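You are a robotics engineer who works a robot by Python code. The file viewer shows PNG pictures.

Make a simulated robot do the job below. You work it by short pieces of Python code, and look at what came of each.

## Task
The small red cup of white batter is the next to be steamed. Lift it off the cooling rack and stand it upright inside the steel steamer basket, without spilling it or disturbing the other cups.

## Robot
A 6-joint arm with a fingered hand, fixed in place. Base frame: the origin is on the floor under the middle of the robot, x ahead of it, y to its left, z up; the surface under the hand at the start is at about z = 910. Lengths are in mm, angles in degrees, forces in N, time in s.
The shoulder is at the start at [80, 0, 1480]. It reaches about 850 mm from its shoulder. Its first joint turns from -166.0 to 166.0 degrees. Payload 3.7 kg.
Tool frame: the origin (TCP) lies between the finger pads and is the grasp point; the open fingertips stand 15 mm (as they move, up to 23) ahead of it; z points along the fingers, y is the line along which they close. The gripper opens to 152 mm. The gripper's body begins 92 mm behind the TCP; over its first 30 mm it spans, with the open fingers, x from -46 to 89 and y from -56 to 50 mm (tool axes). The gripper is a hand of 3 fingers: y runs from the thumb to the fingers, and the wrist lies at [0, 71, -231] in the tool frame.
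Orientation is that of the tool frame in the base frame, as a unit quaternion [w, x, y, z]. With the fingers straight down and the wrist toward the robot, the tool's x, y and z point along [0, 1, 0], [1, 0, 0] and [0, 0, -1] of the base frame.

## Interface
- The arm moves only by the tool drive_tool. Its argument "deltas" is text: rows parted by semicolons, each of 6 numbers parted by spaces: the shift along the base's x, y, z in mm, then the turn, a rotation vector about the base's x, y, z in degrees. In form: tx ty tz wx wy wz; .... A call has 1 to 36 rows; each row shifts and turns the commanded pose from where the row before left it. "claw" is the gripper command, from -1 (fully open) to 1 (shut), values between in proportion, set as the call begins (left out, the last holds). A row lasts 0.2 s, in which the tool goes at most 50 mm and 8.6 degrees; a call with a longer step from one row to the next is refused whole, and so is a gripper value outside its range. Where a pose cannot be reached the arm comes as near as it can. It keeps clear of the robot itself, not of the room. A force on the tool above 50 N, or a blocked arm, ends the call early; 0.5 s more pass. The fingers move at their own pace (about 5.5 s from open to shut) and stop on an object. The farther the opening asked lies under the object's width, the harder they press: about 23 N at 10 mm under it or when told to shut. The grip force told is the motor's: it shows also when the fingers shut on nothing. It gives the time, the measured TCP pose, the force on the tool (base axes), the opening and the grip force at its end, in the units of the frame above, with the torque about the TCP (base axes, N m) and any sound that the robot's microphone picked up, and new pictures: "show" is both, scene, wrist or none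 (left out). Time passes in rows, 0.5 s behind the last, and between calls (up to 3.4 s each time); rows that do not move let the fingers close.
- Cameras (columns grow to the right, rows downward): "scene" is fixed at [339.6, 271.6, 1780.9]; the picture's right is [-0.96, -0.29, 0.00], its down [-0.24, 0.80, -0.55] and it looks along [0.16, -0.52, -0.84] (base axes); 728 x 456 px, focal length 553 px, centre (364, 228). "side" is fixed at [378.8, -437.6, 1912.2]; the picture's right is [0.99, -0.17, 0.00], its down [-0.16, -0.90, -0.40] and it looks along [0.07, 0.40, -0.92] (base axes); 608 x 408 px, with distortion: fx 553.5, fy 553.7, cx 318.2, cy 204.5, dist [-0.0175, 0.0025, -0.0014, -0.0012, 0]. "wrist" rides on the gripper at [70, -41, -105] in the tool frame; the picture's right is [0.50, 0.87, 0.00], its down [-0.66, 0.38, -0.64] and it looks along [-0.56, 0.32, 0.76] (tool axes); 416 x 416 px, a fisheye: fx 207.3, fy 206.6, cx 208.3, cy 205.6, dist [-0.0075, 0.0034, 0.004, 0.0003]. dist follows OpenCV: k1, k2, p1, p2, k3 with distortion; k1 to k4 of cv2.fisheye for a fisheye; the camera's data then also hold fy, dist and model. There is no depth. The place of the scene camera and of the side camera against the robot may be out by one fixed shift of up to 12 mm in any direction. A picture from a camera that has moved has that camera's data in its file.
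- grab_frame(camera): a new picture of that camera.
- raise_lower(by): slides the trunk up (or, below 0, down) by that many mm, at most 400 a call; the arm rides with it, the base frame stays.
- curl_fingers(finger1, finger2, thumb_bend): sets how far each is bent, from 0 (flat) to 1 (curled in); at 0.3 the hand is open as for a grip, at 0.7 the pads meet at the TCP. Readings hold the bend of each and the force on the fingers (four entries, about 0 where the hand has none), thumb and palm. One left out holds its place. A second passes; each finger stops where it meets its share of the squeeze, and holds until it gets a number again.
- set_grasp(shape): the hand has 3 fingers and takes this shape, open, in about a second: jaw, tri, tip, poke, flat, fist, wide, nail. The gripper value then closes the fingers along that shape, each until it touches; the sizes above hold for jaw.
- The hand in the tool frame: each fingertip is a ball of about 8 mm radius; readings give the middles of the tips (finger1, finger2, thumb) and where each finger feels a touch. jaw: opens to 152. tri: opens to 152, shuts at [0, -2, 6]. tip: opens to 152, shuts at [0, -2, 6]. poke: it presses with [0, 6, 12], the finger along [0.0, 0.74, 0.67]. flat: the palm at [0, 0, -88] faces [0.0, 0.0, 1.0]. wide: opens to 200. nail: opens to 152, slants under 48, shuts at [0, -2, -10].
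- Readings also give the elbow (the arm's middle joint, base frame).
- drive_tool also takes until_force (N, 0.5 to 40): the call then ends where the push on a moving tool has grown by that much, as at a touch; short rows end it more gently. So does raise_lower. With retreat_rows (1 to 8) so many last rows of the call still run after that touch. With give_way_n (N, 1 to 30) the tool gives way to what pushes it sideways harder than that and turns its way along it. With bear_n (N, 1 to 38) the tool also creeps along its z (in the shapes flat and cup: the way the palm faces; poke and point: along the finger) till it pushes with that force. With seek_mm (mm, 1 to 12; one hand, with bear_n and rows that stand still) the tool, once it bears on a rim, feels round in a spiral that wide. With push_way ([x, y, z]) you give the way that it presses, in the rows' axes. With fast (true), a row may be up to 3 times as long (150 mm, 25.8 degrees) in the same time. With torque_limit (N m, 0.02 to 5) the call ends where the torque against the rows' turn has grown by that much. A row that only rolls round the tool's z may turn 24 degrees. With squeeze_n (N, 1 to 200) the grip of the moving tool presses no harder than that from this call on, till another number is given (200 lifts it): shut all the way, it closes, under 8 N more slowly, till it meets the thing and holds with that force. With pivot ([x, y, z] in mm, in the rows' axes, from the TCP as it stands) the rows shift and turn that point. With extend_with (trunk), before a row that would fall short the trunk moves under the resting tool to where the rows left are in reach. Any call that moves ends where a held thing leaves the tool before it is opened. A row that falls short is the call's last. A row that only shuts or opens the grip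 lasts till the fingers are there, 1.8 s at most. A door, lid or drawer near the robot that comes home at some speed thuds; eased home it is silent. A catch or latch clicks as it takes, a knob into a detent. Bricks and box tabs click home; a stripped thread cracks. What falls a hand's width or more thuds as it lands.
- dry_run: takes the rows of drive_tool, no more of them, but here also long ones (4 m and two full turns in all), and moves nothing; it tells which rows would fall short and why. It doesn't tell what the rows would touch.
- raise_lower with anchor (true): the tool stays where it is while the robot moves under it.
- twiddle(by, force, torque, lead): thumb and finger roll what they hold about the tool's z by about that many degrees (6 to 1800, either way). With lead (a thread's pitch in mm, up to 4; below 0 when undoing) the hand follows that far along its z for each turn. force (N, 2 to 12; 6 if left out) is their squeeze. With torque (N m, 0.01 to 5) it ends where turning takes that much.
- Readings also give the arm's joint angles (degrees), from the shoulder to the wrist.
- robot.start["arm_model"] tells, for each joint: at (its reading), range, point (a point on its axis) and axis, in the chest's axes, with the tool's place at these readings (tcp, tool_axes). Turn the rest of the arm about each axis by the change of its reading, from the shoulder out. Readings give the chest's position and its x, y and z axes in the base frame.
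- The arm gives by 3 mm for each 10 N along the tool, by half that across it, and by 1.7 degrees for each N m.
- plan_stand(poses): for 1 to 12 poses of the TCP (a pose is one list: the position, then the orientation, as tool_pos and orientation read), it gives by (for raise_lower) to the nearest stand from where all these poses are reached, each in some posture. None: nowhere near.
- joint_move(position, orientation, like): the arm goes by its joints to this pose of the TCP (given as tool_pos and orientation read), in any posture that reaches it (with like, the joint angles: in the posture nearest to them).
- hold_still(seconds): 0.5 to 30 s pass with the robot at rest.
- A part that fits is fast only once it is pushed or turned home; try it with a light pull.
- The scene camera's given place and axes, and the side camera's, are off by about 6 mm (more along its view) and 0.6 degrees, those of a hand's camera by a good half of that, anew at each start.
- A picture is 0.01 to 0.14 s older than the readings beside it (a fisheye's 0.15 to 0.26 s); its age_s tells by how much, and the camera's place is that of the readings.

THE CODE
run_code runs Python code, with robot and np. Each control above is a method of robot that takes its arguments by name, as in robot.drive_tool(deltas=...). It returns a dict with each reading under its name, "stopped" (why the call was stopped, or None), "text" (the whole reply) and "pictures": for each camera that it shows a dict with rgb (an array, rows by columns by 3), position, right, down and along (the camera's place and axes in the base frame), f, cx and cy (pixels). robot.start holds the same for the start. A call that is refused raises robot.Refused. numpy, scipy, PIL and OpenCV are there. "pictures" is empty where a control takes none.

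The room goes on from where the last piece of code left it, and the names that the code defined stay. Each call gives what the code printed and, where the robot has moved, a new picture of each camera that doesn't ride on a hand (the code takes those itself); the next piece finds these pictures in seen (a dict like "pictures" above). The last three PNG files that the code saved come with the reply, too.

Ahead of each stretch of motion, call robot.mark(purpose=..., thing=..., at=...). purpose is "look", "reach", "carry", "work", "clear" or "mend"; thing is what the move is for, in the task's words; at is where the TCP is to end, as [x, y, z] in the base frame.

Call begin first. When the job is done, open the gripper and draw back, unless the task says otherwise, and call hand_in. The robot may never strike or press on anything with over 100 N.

Request:
begin()

```text
The code runs in /workdir/runs/start0.
time: 0.0
tool_pos: [279.4, -531.0, 1171.1]
orientation: [0.001, 0.706, 0.708, -0.001]
ft_force: [0.0, 0.2, 0.1]
ft_torque: [0.02, -0.01, 0.0]
finger_gap: 151.8
grasp_force: 0.0
shape: jaw
bend: [0.3, 0.3, 0.3]
finger forces: [0.0, 0.0, 0.0, 0.0, 0.1, 0.0]
fingertips: [[73.2, 42.1, 5.7], [-72.7, 41.3, 5.3], [0.3, -84.0, 5.6]]
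joint angles: [63.1, 68.9, 0.0, 31.8, -39.4, -115.2, -75.8]
elbow: [230.4, -295.4, 1388.4]
trunk travel left (down, up): [-840.0, 0.0]
chest position: [0.8, -0.1, 1479.9]
chest axes: [[1.0, 0.0, 0.0], [0.0, 1.0, 0.0002], [0.0, -0.0002, 1.0]]
at 0 s; pictures: scene, side
```

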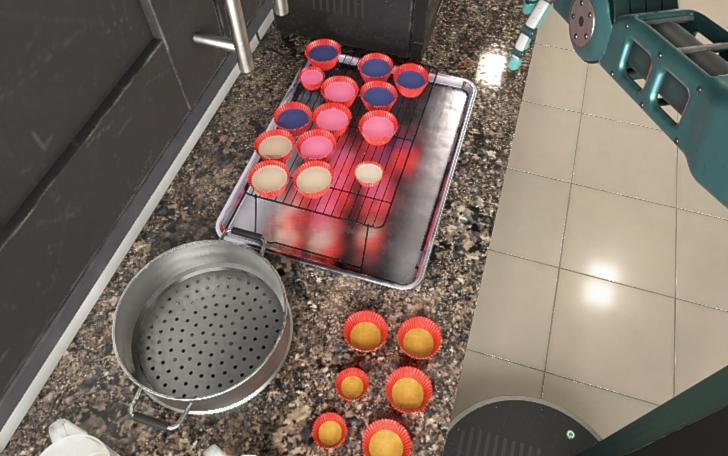

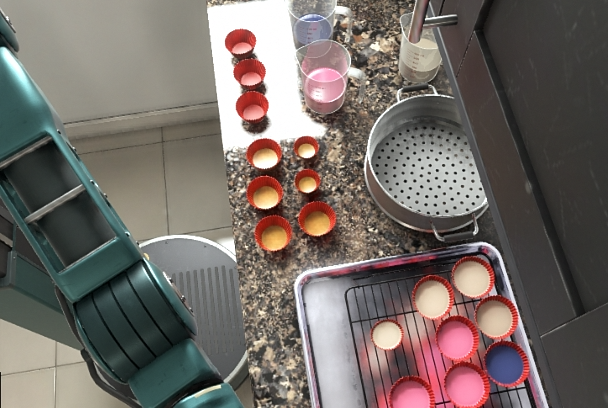

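```python
from PIL import Image
import cv2, json
print(robot.start.keys())
print(robot.start['arm_model'])
P=robot.start['pictures']
for k,v in P.items():
    print(k,{a:b for a,b in v.items() if a!='rgb'})
def crop(p,box,s,name):
    im=Image.fromarray(p['rgb']).crop(box); im=im.resize((im.width*s,im.height*s),Image.LANCZOS); im.save(name)
w=robot.grab_frame(camera='wrist')
W=w['pictures']['wrist']; print({a:b for a,b in W.items() if a!='rgb'})
crop(P['scene'],(80,20,500,450),3,'a.png')
crop(P['side'],(280,60,580,408),3,'b.png')
crop(W,(0,0,416,416),2,'c.png')
```

```text
dict_keys(['stopped', 'text', 'time', 'tool_pos', 'orientation', 'ft_force', 'ft_torque', 'finger_gap', 'grasp_force', 'shape', 'bend', 'finger forces', 'fingertips', 'joint angles', 'elbow', 'trunk travel left (down, up)', 'chest position', 'chest axes', 'pictures', 'arm_model'])
{'at': [63.06, 68.89, 0.0, 31.77, -39.35, -115.17, -75.77], 'range': [[-164.0, 164.0], [-66.0, 124.0], [0.0, 0.0], [2.0, 147.0], [-164.0, 164.0], [-115.0, 55.0], [-172.0, 172.0]], 'point': [[80.0, 0.3, 98.3], [80.0, 0.3, 0.1], [123.3, -84.9, -36.8], [229.9, -294.8, -90.1], [270.2, -374.0, -109.0], [349.4, -529.9, -76.1], [304.4, -530.1, -129.7]], 'axis': [[0.0, -0.0002, -1.0], [-0.8915, -0.453, 0.0001], [0.0, 0.0, 0.0], [-0.8915, -0.453, 0.0001], [0.4452, -0.8761, 0.1852], [-0.7425, -0.2456, 0.6231], [-0.6422, -0.003, -0.7665]], 'slides': [False, False, False, False, False, False, False], 'tcp': [278.8, -530.6, -306.7], 'tool_axes': [[-0.0018, 1.0, -0.0025], [1.0, 0.0018, 0.0007], [0.0007, -0.0024, -1.0]]}
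scene {'position': array([ 339.6,  271.6, 1780.9]), 'right': array([-0.9563, -0.2924,  0.    ]), 'down': array([-0.2445,  0.7997, -0.5484]), 'along': array([ 0.1604, -0.5245, -0.8362]), 'f': 553.4, 'cx': 364.0, 'cy': 228.0, 'age_s': 0.116}
wrist {'position': array([ 236.8, -460. , 1277.5]), 'right': array([8.652e-01, 5.013e-01, 6.000e-04]), 'down': array([ 0.3828, -0.6615,  0.645 ]), 'along': array([ 0.3237, -0.5578, -0.7642]), 'f': 207.3, 'cx': 208.3, 'cy': 205.6, 'fy': 206.6, 'dist': array([-0.0075,  0.0034,  0.004 ,  0.0003]), 'model': 'fisheye', 'age_s': 0.189}
side {'position': array([ 378.8, -437.6, 1912.2]), 'right': array([ 0.9854, -0.1701,  0.    ]), 'down': array([-0.1557, -0.9023, -0.402 ]), 'along': array([ 0.0684,  0.3961, -0.9156]), 'f': 553.5, 'cx': 318.2, 'cy': 204.5, 'fy': 553.7, 'dist': array([-0.0175,  0.0025, -0.0014, -0.0012,  0.    ]), 'model': 'radial', 'age_s': 0.051}
{'position': array([ 236.8, -460. , 1277.5]), 'right': array([8.652e-01, 5.013e-01, 6.000e-04]), 'down': array([ 0.3828, -0.6615,  0.645 ]), 'along': array([ 0.3237, -0.5578, -0.7642]), 'f': 207.3, 'cx': 208.3, 'cy': 205.6, 'fy': 206.6, 'dist': array([-0.0075,  0.0034,  0.004 ,  0.0003]), 'model': 'fisheye', 'age_s': 0.189}
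at 0 s; pictures: a.png, b.png, c.png
```

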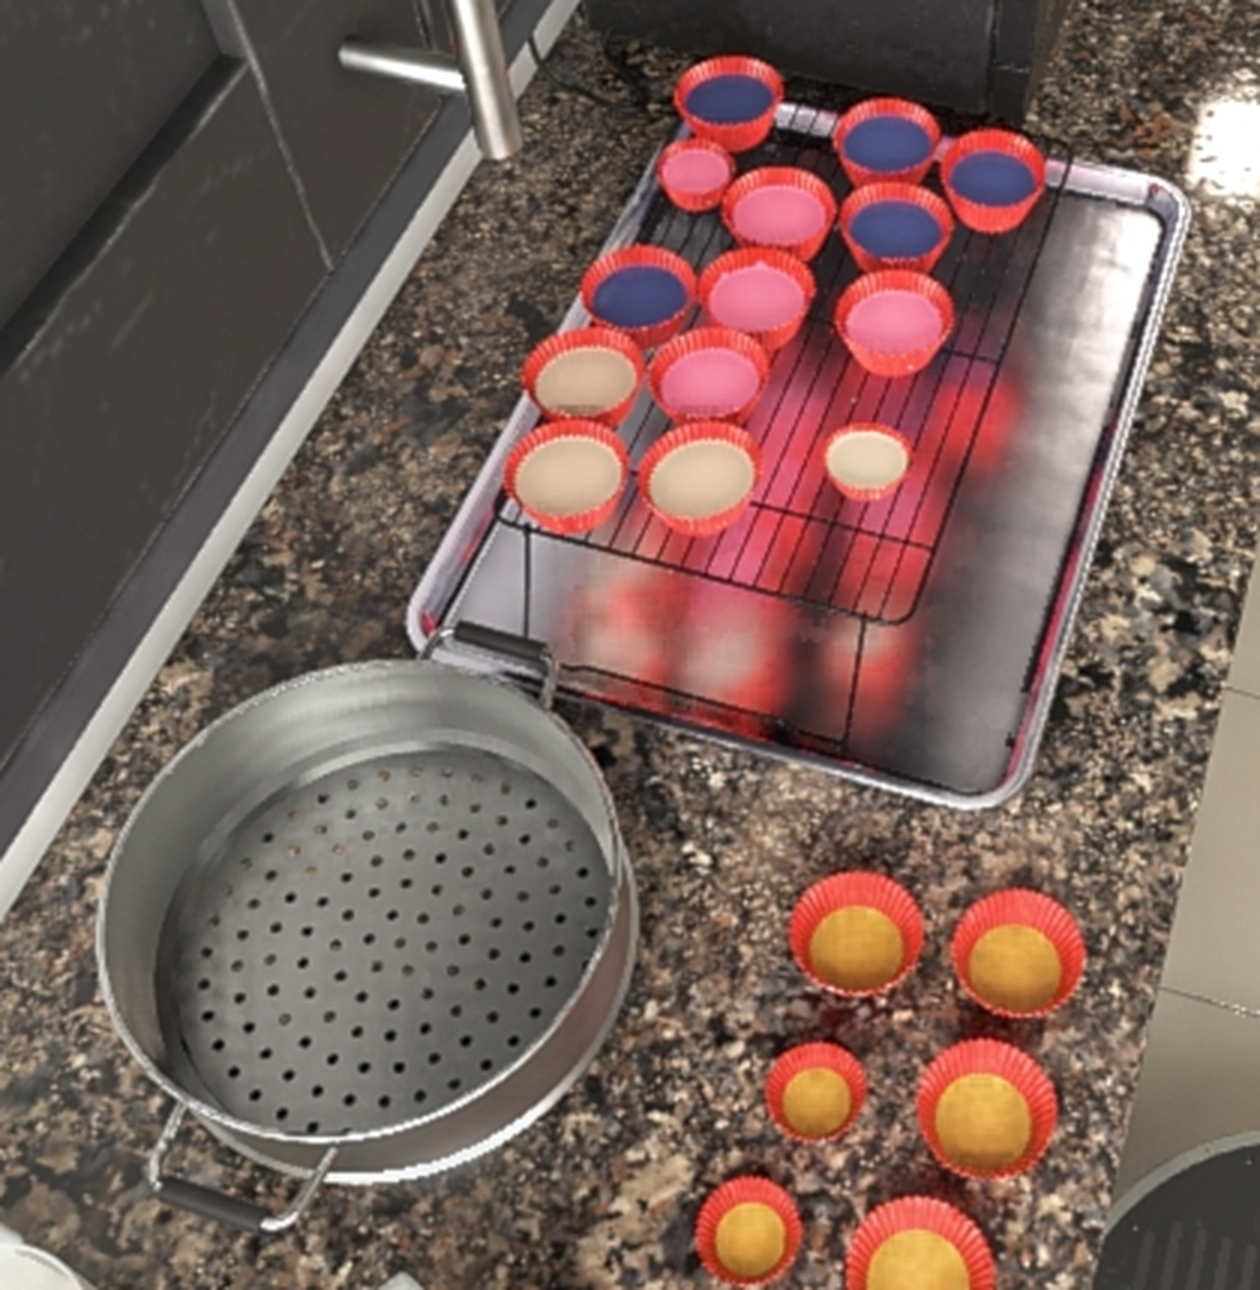

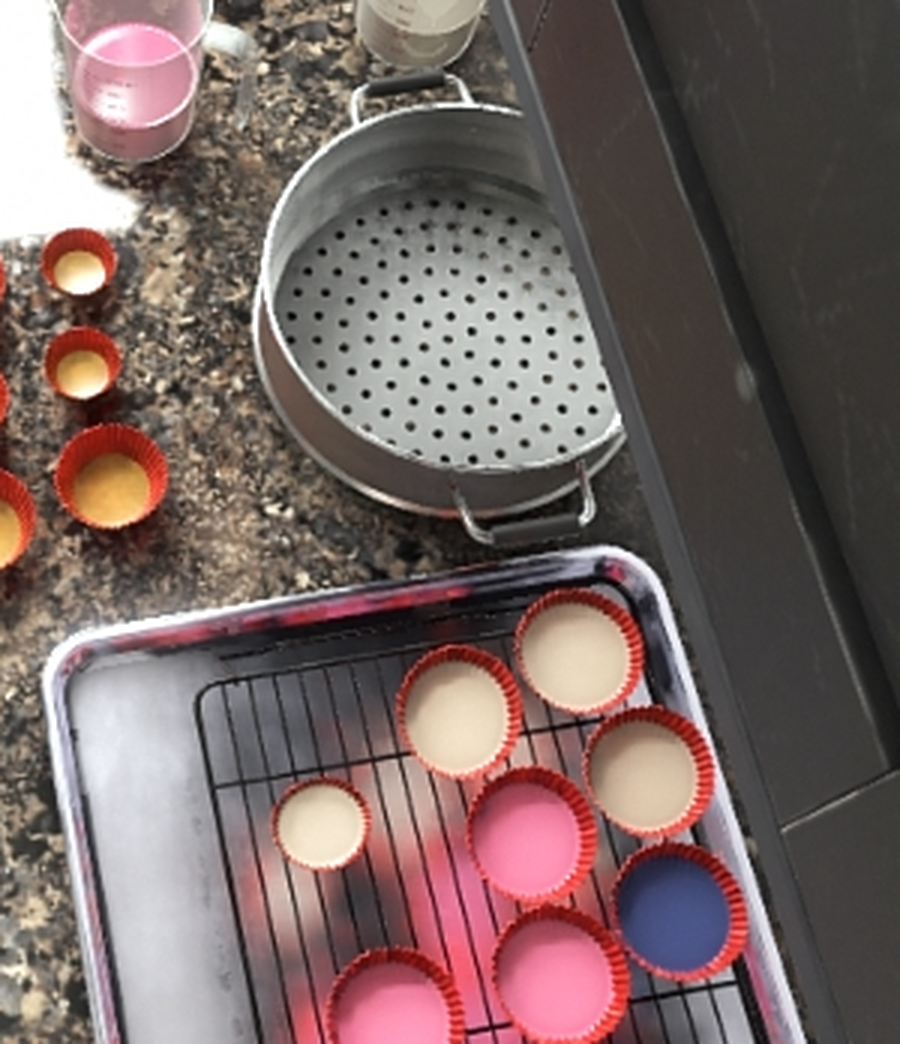

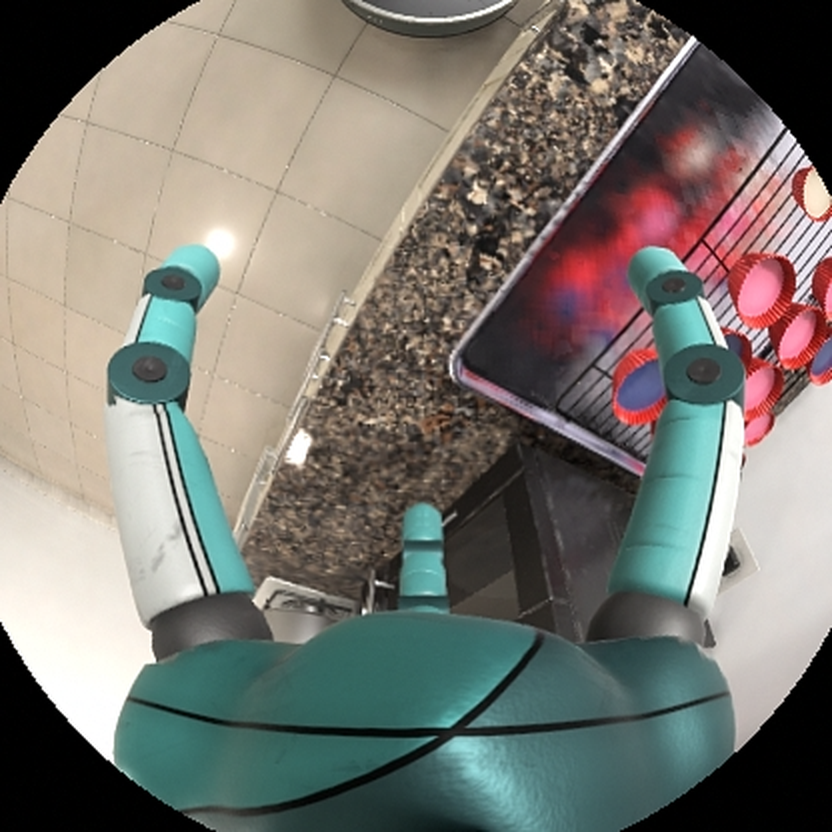

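```python
from scipy.optimize import least_squares
from scipy.spatial.transform import Rotation as Rot
def Rm(c): return np.array([c['right'],c['down'],c['along']])
def Kc(c): return np.array([[c['f'],0,c['cx']],[0,c.get('fy',c['f']),c['cy']],[0,0,1.]])
def proj(c,X):
    X=np.atleast_2d(np.array(X,float)); q=(X-c['position'])@Rm(c).T
    if c.get('model')=='fisheye':
        r=np.hypot(q[:,0],q[:,1]); th=np.arctan2(r,q[:,2]); k=c['dist']
        td=th*(1+k[0]*th**2+k[1]*th**4+k[2]*th**6+k[3]*th**8)
        return np.c_[c['cx']+c['f']*td*q[:,0]/r,c['cy']+c['fy']*td*q[:,1]/r]
    d=c.get('dist',np.zeros(5))
    return cv2.projectPoints(q,np.zeros(3),np.zeros(3),Kc(c),np.array(d,float))[0][:,0]
def ray(c,uv):
    uv=np.array(uv,float).reshape(-1,1,2)
    if c.get('model')=='fisheye': n=cv2.fisheye.undistortPoints(uv,Kc(c),np.array(c['dist']))
    else: n=cv2.undistortPoints(uv,Kc(c),np.array(c.get('dist',np.zeros(5)),float))
    d=np.c_[n[:,0],np.ones(len(n))]@Rm(c); d/=np.linalg.norm(d,axis=1)[:,None]
    return d
def onz(c,uv,z):
    d=ray(c,uv); return c['position']+d*((z-c['position'][2])/d[:,2])[:,None]
def tri(obs):
    A=np.zeros((3,3));b=np.zeros(3)
    for c,uv in obs:
        d=ray(c,uv)[0];M=np.eye(3)-np.outer(d,d);A+=M;b+=M@c['position']
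    X=np.linalg.solve(A,b)
    return X.round(1),[np.round(proj(c,X)[0]-uv,1) for c,uv in obs]
S,D=P['scene'],P['side']
sa=lambda u,v:(80+(u+.5)/3-.5,20+(v+.5)/3-.5)
sb=lambda u,v:(280+(u+.5)/3-.5,60+(v+.5)/3-.5)
for n,a,b in [('cup',(867,457),(322,823)),('white2',(700,471),(459,711)),('white3',(566,469),(579,651)),('pink',(895,314),(396,1015)),('handle near',(500,640),(535,530)),('handle far',(212,1203),(405,84)),('y1',(856,948),(110,492)),('y2',(816,1099),(83,374)),('y3',(750,1238),(80,272)),('rackcorner',(912,617),(203,690)),('rack x',(932,547),(216,787)),('traycorner',(1000,795),(58,645))]:
    print(n,tri([(S,sa(*a)),(D,sb(*b))]))
crop(S,(340,145,400,205),14,'a.png')
crop(D,(357,304,417,364),14,'b.png')
```

```text
cup (array([ 508.3, -298.3, 1049.1]), [array([-1.5, -0.5]), array([-1.6,  0.5])])
white2 (array([ 591.4, -255.1, 1057.7]), [array([-1.1, -0.4]), array([-1.1,  0.4])])
white3 (array([ 662.8, -234.6, 1057.9]), [array([-1. , -0.4]), array([-1. ,  0.4])])
pink (array([ 521.3, -397.3, 1061.5]), [array([-1.7, -0.5]), array([-2. ,  0.6])])
handle near (array([ 674.7, -147.6, 1006.3]), [array([-1.2, -0.4]), array([-1.1,  0.5])])
handle far (array([ 676.7,  170.9, 1004. ]), [array([-0.6, -0.2]), array([-0.4,  0.2])])
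y1 (array([439.7, -56.7, 942.9]), [array([-0.8, -0.3]), array([-0.7,  0.2])])
y2 (array([435.9,  27.2, 943.1]), [array([-1.2, -0.3]), array([-0.9,  0.2])])
y3 (array([445.9, 101.5, 943.6]), [array([-1.3, -0.4]), array([-0.9,  0.3])])
rackcorner (array([ 460.2, -214. , 1029.6]), [array([-3.3, -0.9]), array([-3.3,  0.9])])
rack x (array([ 460.3, -265.9, 1024.7]), [array([-1.6, -0.4]), array([-1.6,  0.5])])
traycorner (array([ 389.4, -156.2,  965.8]), [array([-2.1, -0.5]), array([-1.9,  0.5])])
at 0 s; pictures: a.png, b.png
```

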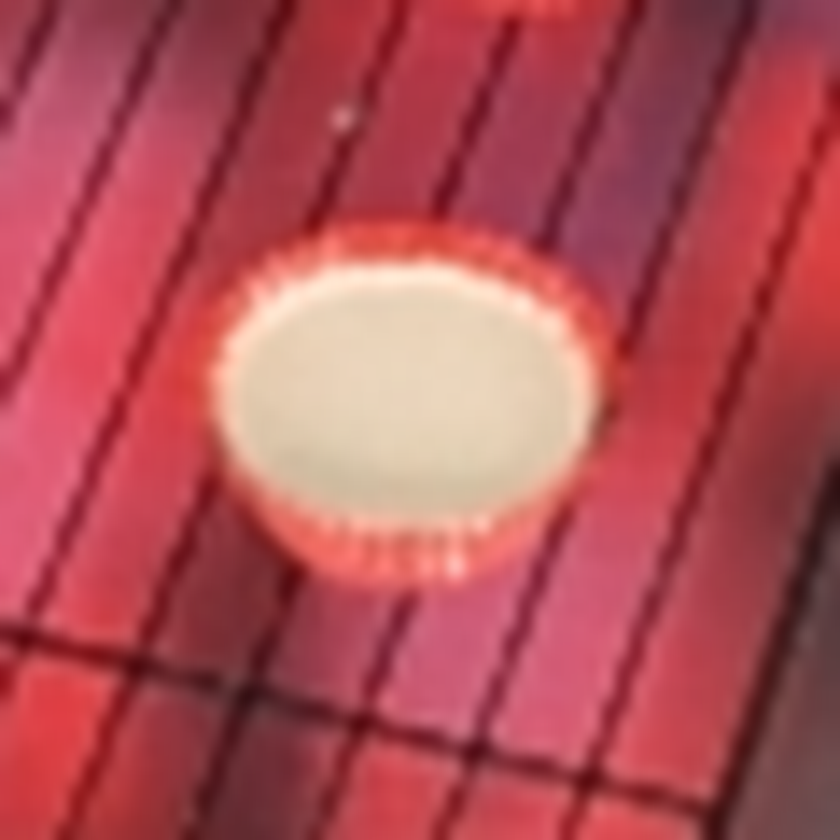

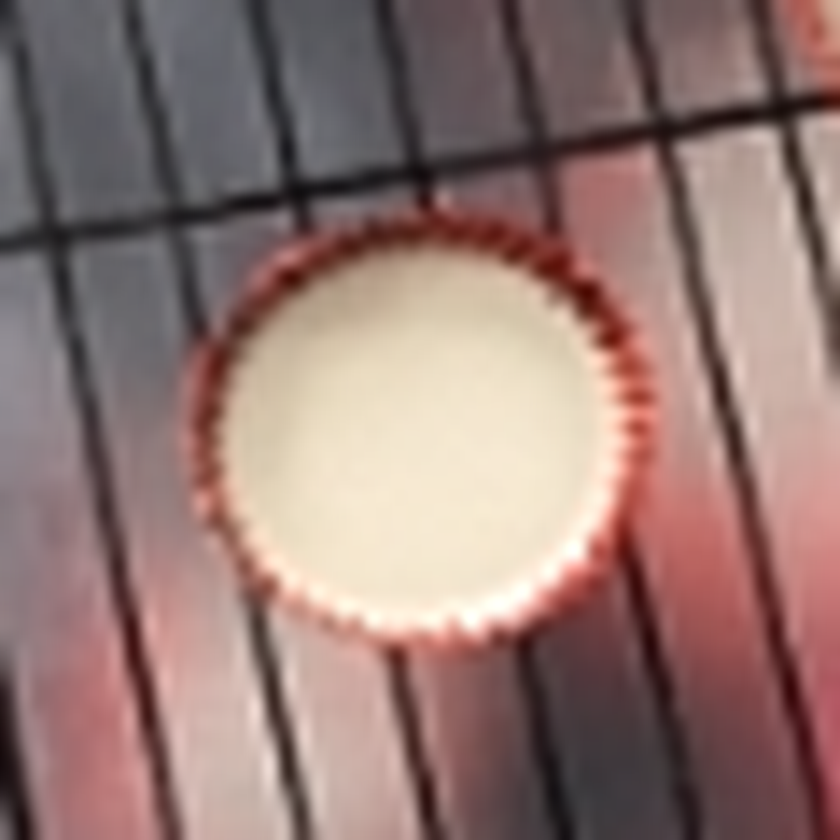

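```python
def fitcirc(obs,x0):
    def f(p):
        r=[]
        for c,uvs in obs:
            X=onz(c,uvs,p[2]); r+=list(np.hypot(X[:,0]-p[0],X[:,1]-p[1])-p[3])
        return np.array(r)
    s=least_squares(f,x0); return s.x.round(1),np.abs(s.fun).max().round(1)
rimS=[sa(*p) for p in [(100,930),(130,820),(200,735),(300,675),(400,660),(500,680),(580,750),(620,850),(612,930),(560,1030),(480,1095),(400,1130),(320,1140),(230,1125),(150,1070),(110,1000)]]
rimD=[sb(*p) for p in [(265,275),(280,205),(320,150),(380,115),(450,103),(515,112),(275,335),(320,405),(380,448),(460,470),(540,465),(600,440)]]
print('steamer rim',fitcirc([(S,rimS),(D,rimD)],[675,10,1020,120]))
ca=lambda u,v:(340+(u+.5)/14-.5,145+(v+.5)/14-.5)
cb=lambda u,v:(357+(u+.5)/14-.5,304+(v+.5)/14-.5)
cS=[ca(*p) for p in [(190,370),(250,268),(400,215),(540,255),(620,370),(570,475),(400,535),(250,480)]]
cD=[cb(*p) for p in [(185,430),(250,275),(420,207),(590,275),(657,420),(590,580),(430,645),(255,585)]]
print('cup rim',fitcirc([(S,cS),(D,cD)],[508,-298,1050,26]))
crop(S,(0,0,364,456),3,'a.png')
crop(D,(330,0,608,408),3,'b.png')
```

```text
steamer rim (array([ 674.2,   12.3, 1023.4,  127.4]), np.float64(4.0))
cup rim (array([ 508. , -298.2, 1051.1,   25.2]), np.float64(3.0))
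at 0 s; pictures: a.png, b.png
```

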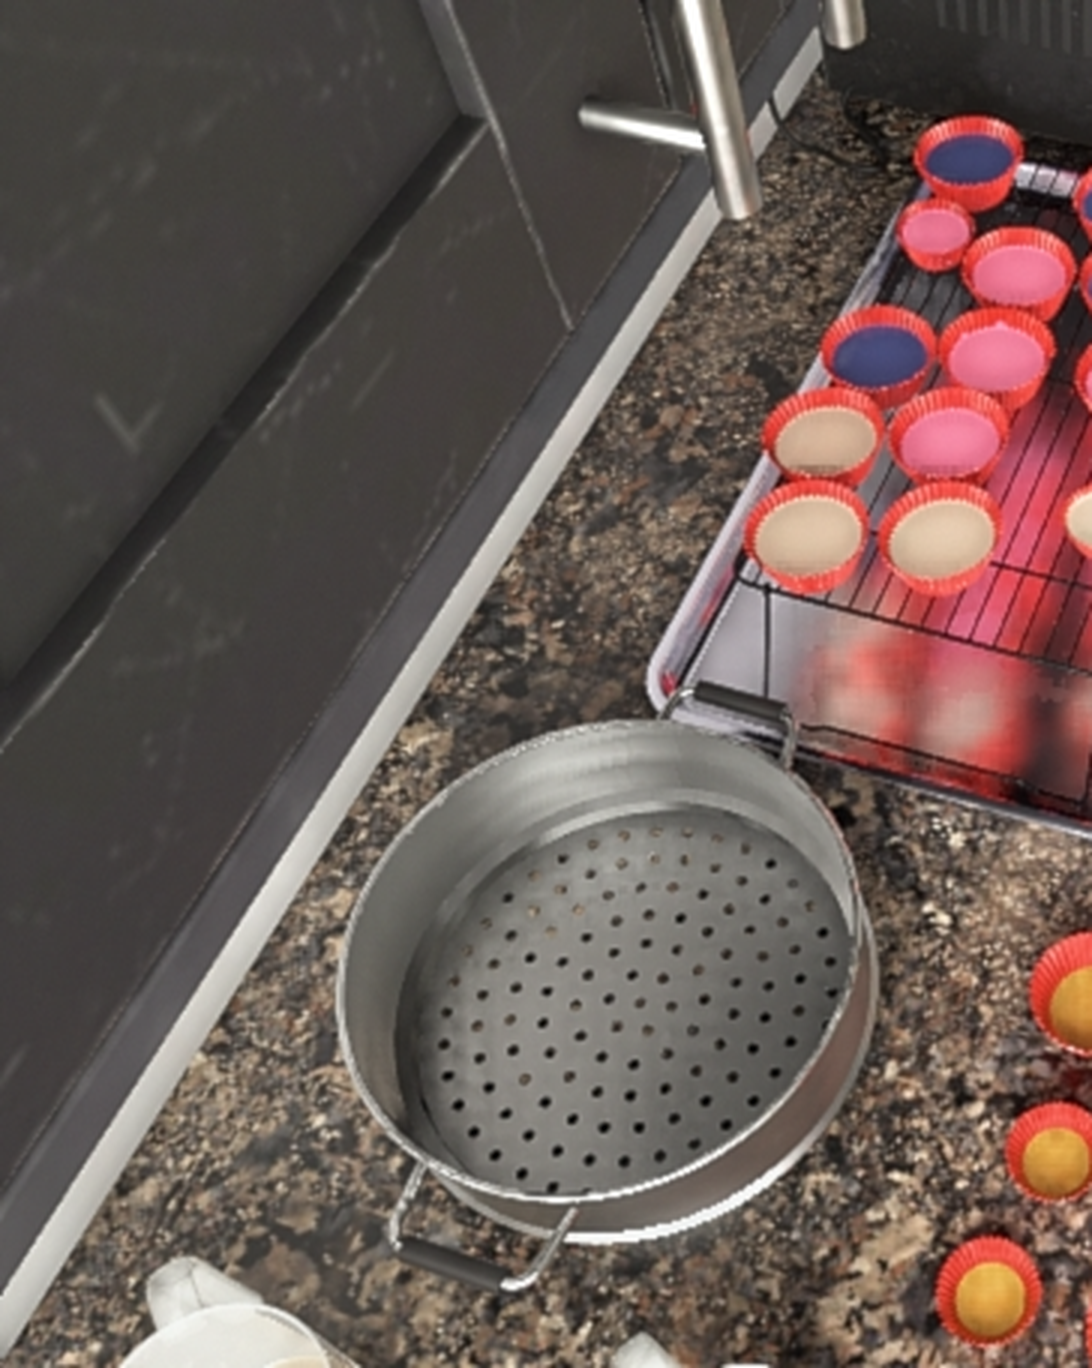

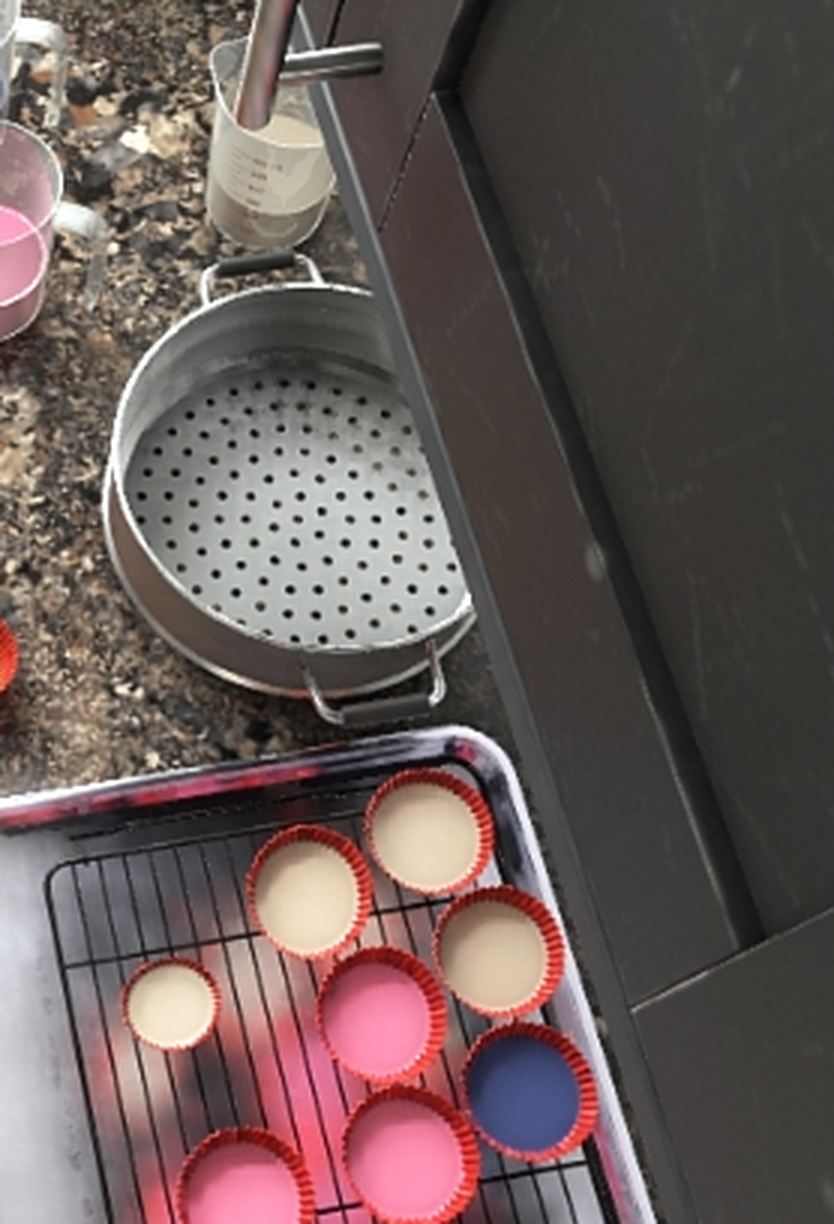

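```python
ta=lambda u,v:((u+.5)/3-.5,(v+.5)/3-.5)
tb=lambda u,v:(330+(u+.5)/3-.5,(v+.5)/3-.5)
print('handle2 end',tri([(S,ta(845,40)),(D,tb(253,120))]))
print('handle1 end',tri([(S,ta(738,210)),(D,tb(253,120))]))
def slopes(c,uvs):
    d=ray(c,uvs); return (d[:,0]/-d[:,2]).round(4)
print('S lower white',slopes(S,[ta(*p) for p in [(20,1340),(300,870),(520,535),(720,225),(820,65)]]))
print('S upper white',slopes(S,[ta(*p) for p in [(0,1295),(300,820),(520,485),(710,195)]]))
print('S door bottom',slopes(S,[ta(*p) for p in [(0,1195),(280,770),(570,330),(680,165)]]))
print('D lower',slopes(D,[tb(*p) for p in [(310,100),(372,290),(470,595),(560,890),(655,1215)]]))
print('D door bottom',slopes(D,[tb(*p) for p in [(380,232),(635,1010),(700,1220)]]))
for x in (560,580,600,620,640,660):
    def onx(c,uv): 
        d=ray(c,uv)[0]; return (c['position']+d*(x-c['position'][0])/d[0]).round()
    print(x,onx(S,ta(570,330)),onx(D,tb(380,232)),onx(D,tb(635,1010)),'post',onx(S,ta(585,113)),onx(D,tb(380,58)),'panel',onx(S,ta(488,122)),onx(D,tb(436,92)),'gap',onx(S,ta(665,90)),onx(D,tb(335,25)))
crop(S,(110,230,310,420),6,'a.png')
crop(D,(355,85,515,245),7,'b.png')
```

```text
handle2 end (array([ 528.7, -100.4, 1488.7]), [array([-2.3, -1.1]), array([-1.9,  1.1])])
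handle1 end (array([ 548.7,  -65.6, 1448.3]), [array([3.5, 1.5]), array([ 2.7, -1.6])])
S lower white [0.6479 0.6574 0.6516 0.6474 0.6477]
S upper white [0.6747 0.6781 0.6751 0.672 ]
S door bottom [0.7116 0.7129 0.7149 0.7147]
D lower [0.4067 0.4069 0.4066 0.4038 0.3993]
D door bottom [0.4263 0.4257 0.4238]
560 [ 560.   13. 1473.] [ 560. -148. 1487.] [ 560. -391. 1487.] post [ 560.  -20. 1515.] [ 560. -114. 1527.] panel [ 560.   15. 1539.] [ 560. -150. 1553.] gap [ 560.  -56. 1496.] [ 560.  -80. 1505.]
580 [ 580.  -11. 1445.] [ 580. -116. 1440.] [ 580. -386. 1440.] post [ 580.  -46. 1491.] [ 580.  -78. 1485.] panel [ 580.   -8. 1517.] [ 580. -118. 1513.] gap [ 580.  -86. 1470.] [ 580.  -40. 1460.]
600 [ 600.  -34. 1417.] [ 600.  -84. 1393.] [ 600. -381. 1393.] post [ 600.  -73. 1467.] [ 600.  -42. 1442.] panel [ 600.  -32. 1495.] [ 600.  -86. 1473.] gap [ 600. -116. 1444.] [ 6.000e+02 -1.000e+00  1.415e+03]
620 [ 620.  -58. 1389.] [ 620.  -52. 1346.] [ 620. -376. 1346.] post [ 620.  -99. 1443.] [ 620.   -7. 1400.] panel [ 620.  -55. 1473.] [ 620.  -54. 1434.] gap [ 620. -146. 1418.] [ 620.   39. 1370.]
640 [ 640.  -81. 1361.] [ 640.  -20. 1300.] [ 640. -370. 1299.] post [ 640. -126. 1419.] [ 640.   29. 1357.] panel [ 640.  -78. 1451.] [ 640.  -22. 1394.] gap [ 640. -175. 1392.] [ 640.   78. 1325.]
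660 [ 660. -105. 1333.] [ 660.   13. 1253.] [ 660. -365. 1252.] post [ 660. -152. 1395.] [ 660.   65. 1315.] panel [ 660. -101. 1429.] [ 660.    9. 1354.] gap [ 660. -205. 1366.] [ 660.  118. 1280.]
at 0 s; pictures: a.png, b.png
```

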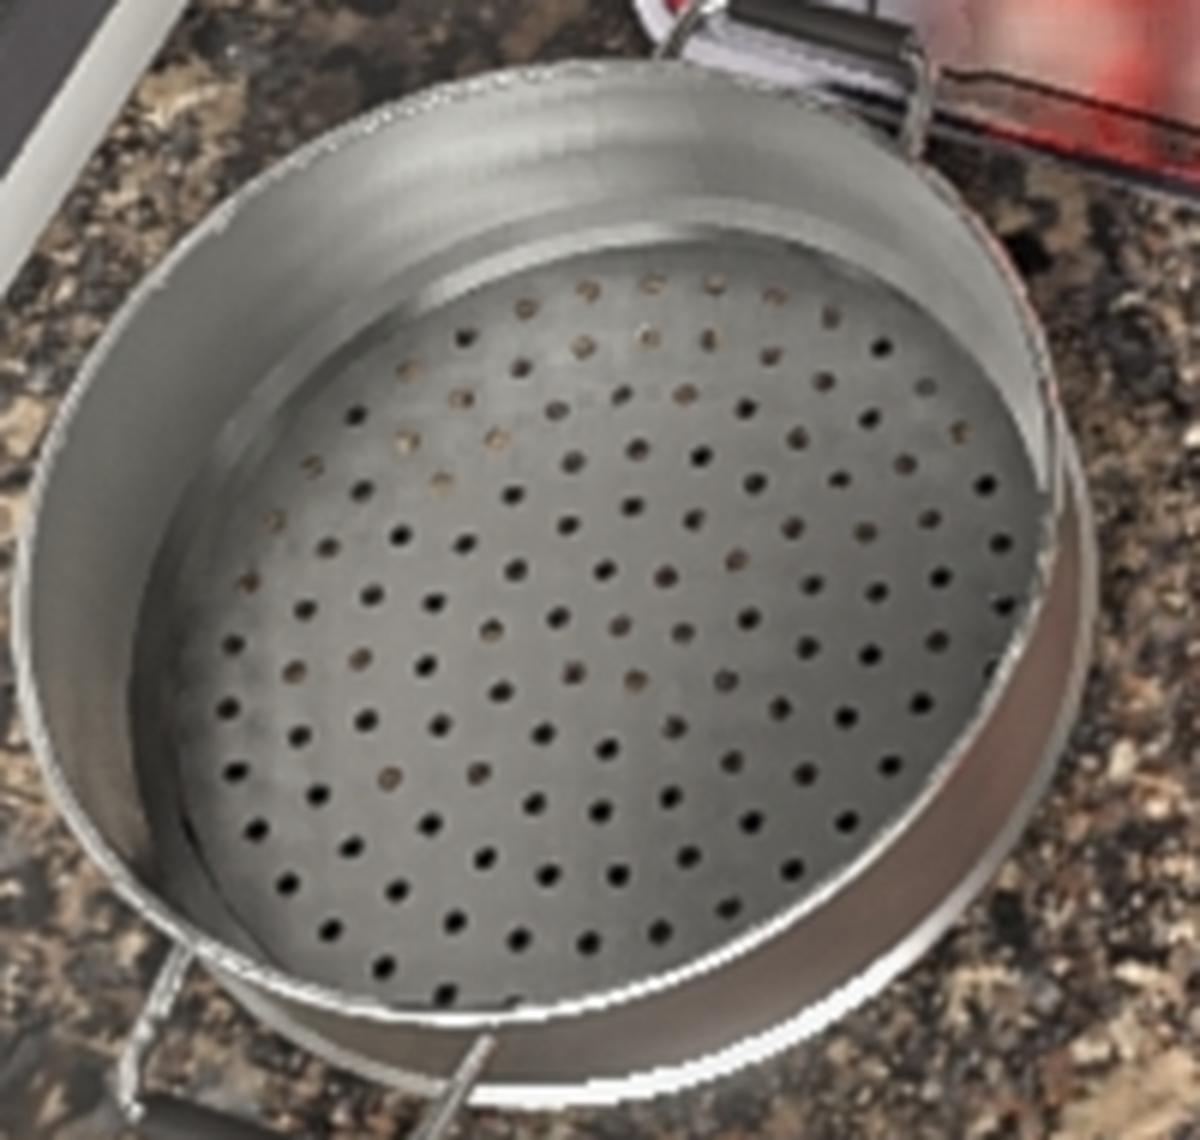

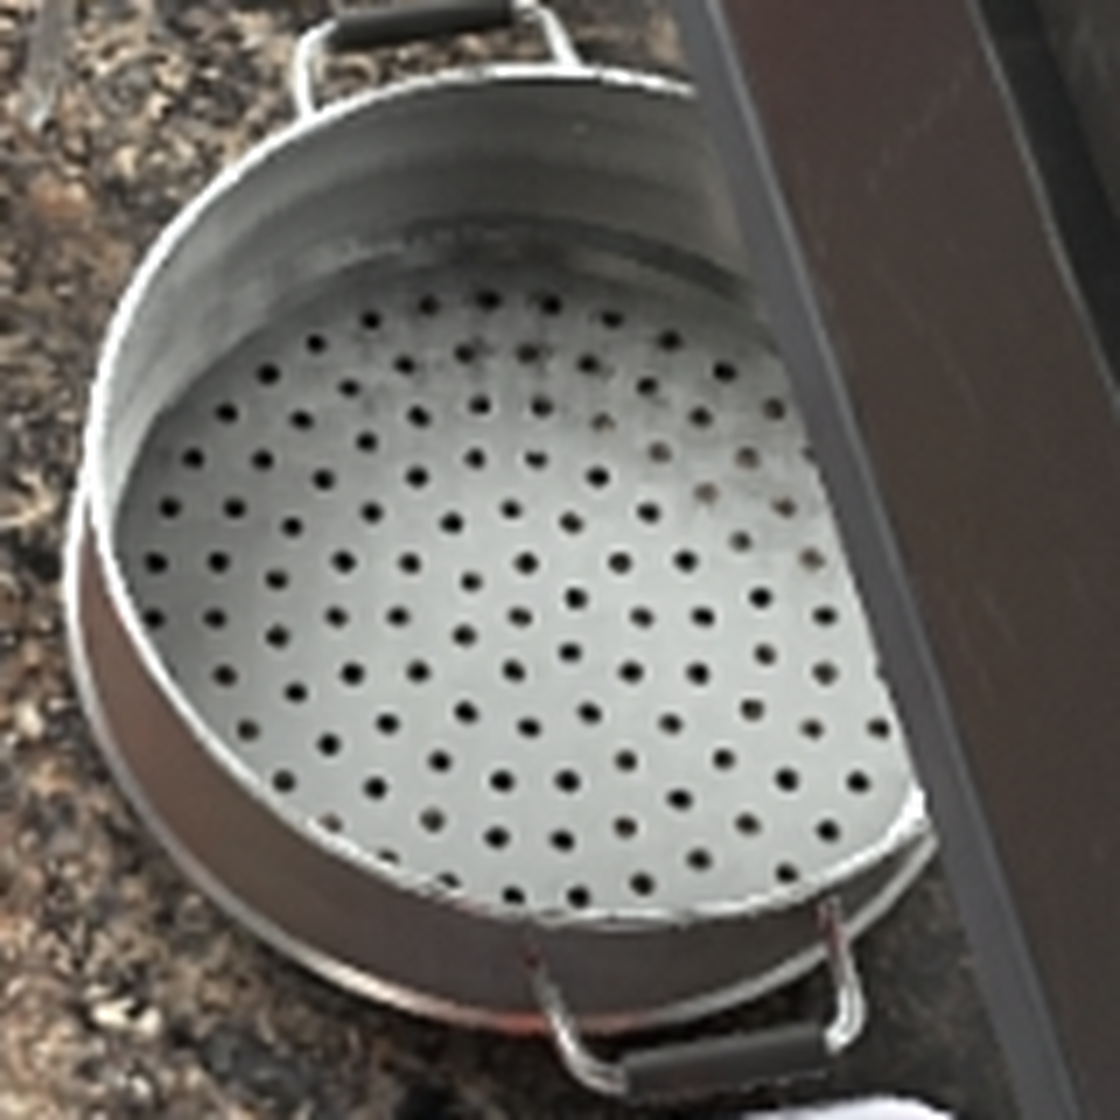

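```python
ua=lambda u,v:(110+(u+.5)/6-.5,230+(v+.5)/6-.5)
ub=lambda u,v:(355+(u+.5)/7-.5,85+(v+.5)/7-.5)
oS=[ua(*p) for p in [(228,708),(233,644),(248,581),(312,466),(357,414),(465,338),(588,291),(714,285),(831,317),(881,347),(986,485),(1001,543),(1003,605),(445,993),(384,967),(330,930),(288,884),(256,829),(235,771)]]
oD=[ub(*p) for p in [(153,619),(155,563),(170,508),(194,458),(227,412),(268,373),(371,320),(488,300),(550,304),(610,319),(670,341),(723,371),(775,409),(284,780)]]
print('outer hole ring',fitcirc([(S,oS),(D,oD)],[675,10,930,105]))
AM=robot.start['arm_model']
at=np.array(AM['at']);pts=np.array(AM['point']);axs=np.array(AM['axis']);rng=np.array(AM['range'])
def fk(q,h=1480):
    R=np.eye(3);t=np.zeros(3);out=[];ax=[]
    for i in range(7):
        out.append(R@pts[i]+t);ax.append(R@axs[i])
        if i==2: continue
        Ri=Rot.from_rotvec(axs[i]/np.linalg.norm(axs[i])*np.radians(q[i]-at[i])).as_matrix()
        t=R@(pts[i]-Ri@pts[i])+t;R=R@Ri
    o=np.array([0.8,-0.1,h])
    return R@np.array(AM['tcp'])+t+o,R@np.array(AM['tool_axes']).T,np.array(out)+o,np.array(ax)
R0=np.array([[0,1,0],[1,0,0],[0,0,-1.]]).T
def Ry(yaw): return Rot.from_euler('z',yaw,degrees=True).as_matrix()@R0
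def ik(p,R,q0,h=1480):
    idx=[0,1,3,4,5,6]
    def f(x):
        q=np.zeros(7);q[idx]=x;pp,RR,_,_=fk(q,h)
        return np.r_[pp-p,300*Rot.from_matrix(RR@R.T).as_rotvec()]
    s=least_squares(f,np.clip(np.array(q0)[idx],rng[idx,0]+.01,rng[idx,1]-.01),bounds=(rng[idx,0],rng[idx,1]))
    q=np.zeros(7);q[idx]=s.x;return q,np.linalg.norm(s.fun)
p,R,J,A=fk(at)
for c,n in ((S,'a.png'),(D,'b.png')):
    im=cv2.resize(c['rgb'],None,fx=2,fy=2,interpolation=cv2.INTER_CUBIC)
    im=cv2.copyMakeBorder(im,100,200,100,100,cv2.BORDER_CONSTANT)
    for i,X in enumerate(list(J)+[p]):
        uv=proj(c,X)[0]*2+100; dep=(X-c['position'])@c['along']
        cv2.circle(im,tuple(int(a) for a in uv),4,(255,255,0),-1)
        cv2.circle(im,tuple(int(a) for a in uv),int(2*553*50/dep),(255,255,0),1)
        cv2.putText(im,str(i),tuple(int(a)+5 for a in uv),0,.8,(255,255,0),2)
    for tpt in robot.start['fingertips']:
        X=np.array(robot.start['tool_pos'])+R@np.array(tpt); uv=proj(c,X)[0]*2+100
        cv2.circle(im,tuple(int(a) for a in uv),3,(255,0,0),-1)
    Image.fromarray(im).save(n)
```

```text
outer hole ring (array([674.2,  12.4, 949.4, 100.2]), np.float64(14.5))
at 0 s; pictures: a.png, b.png
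```

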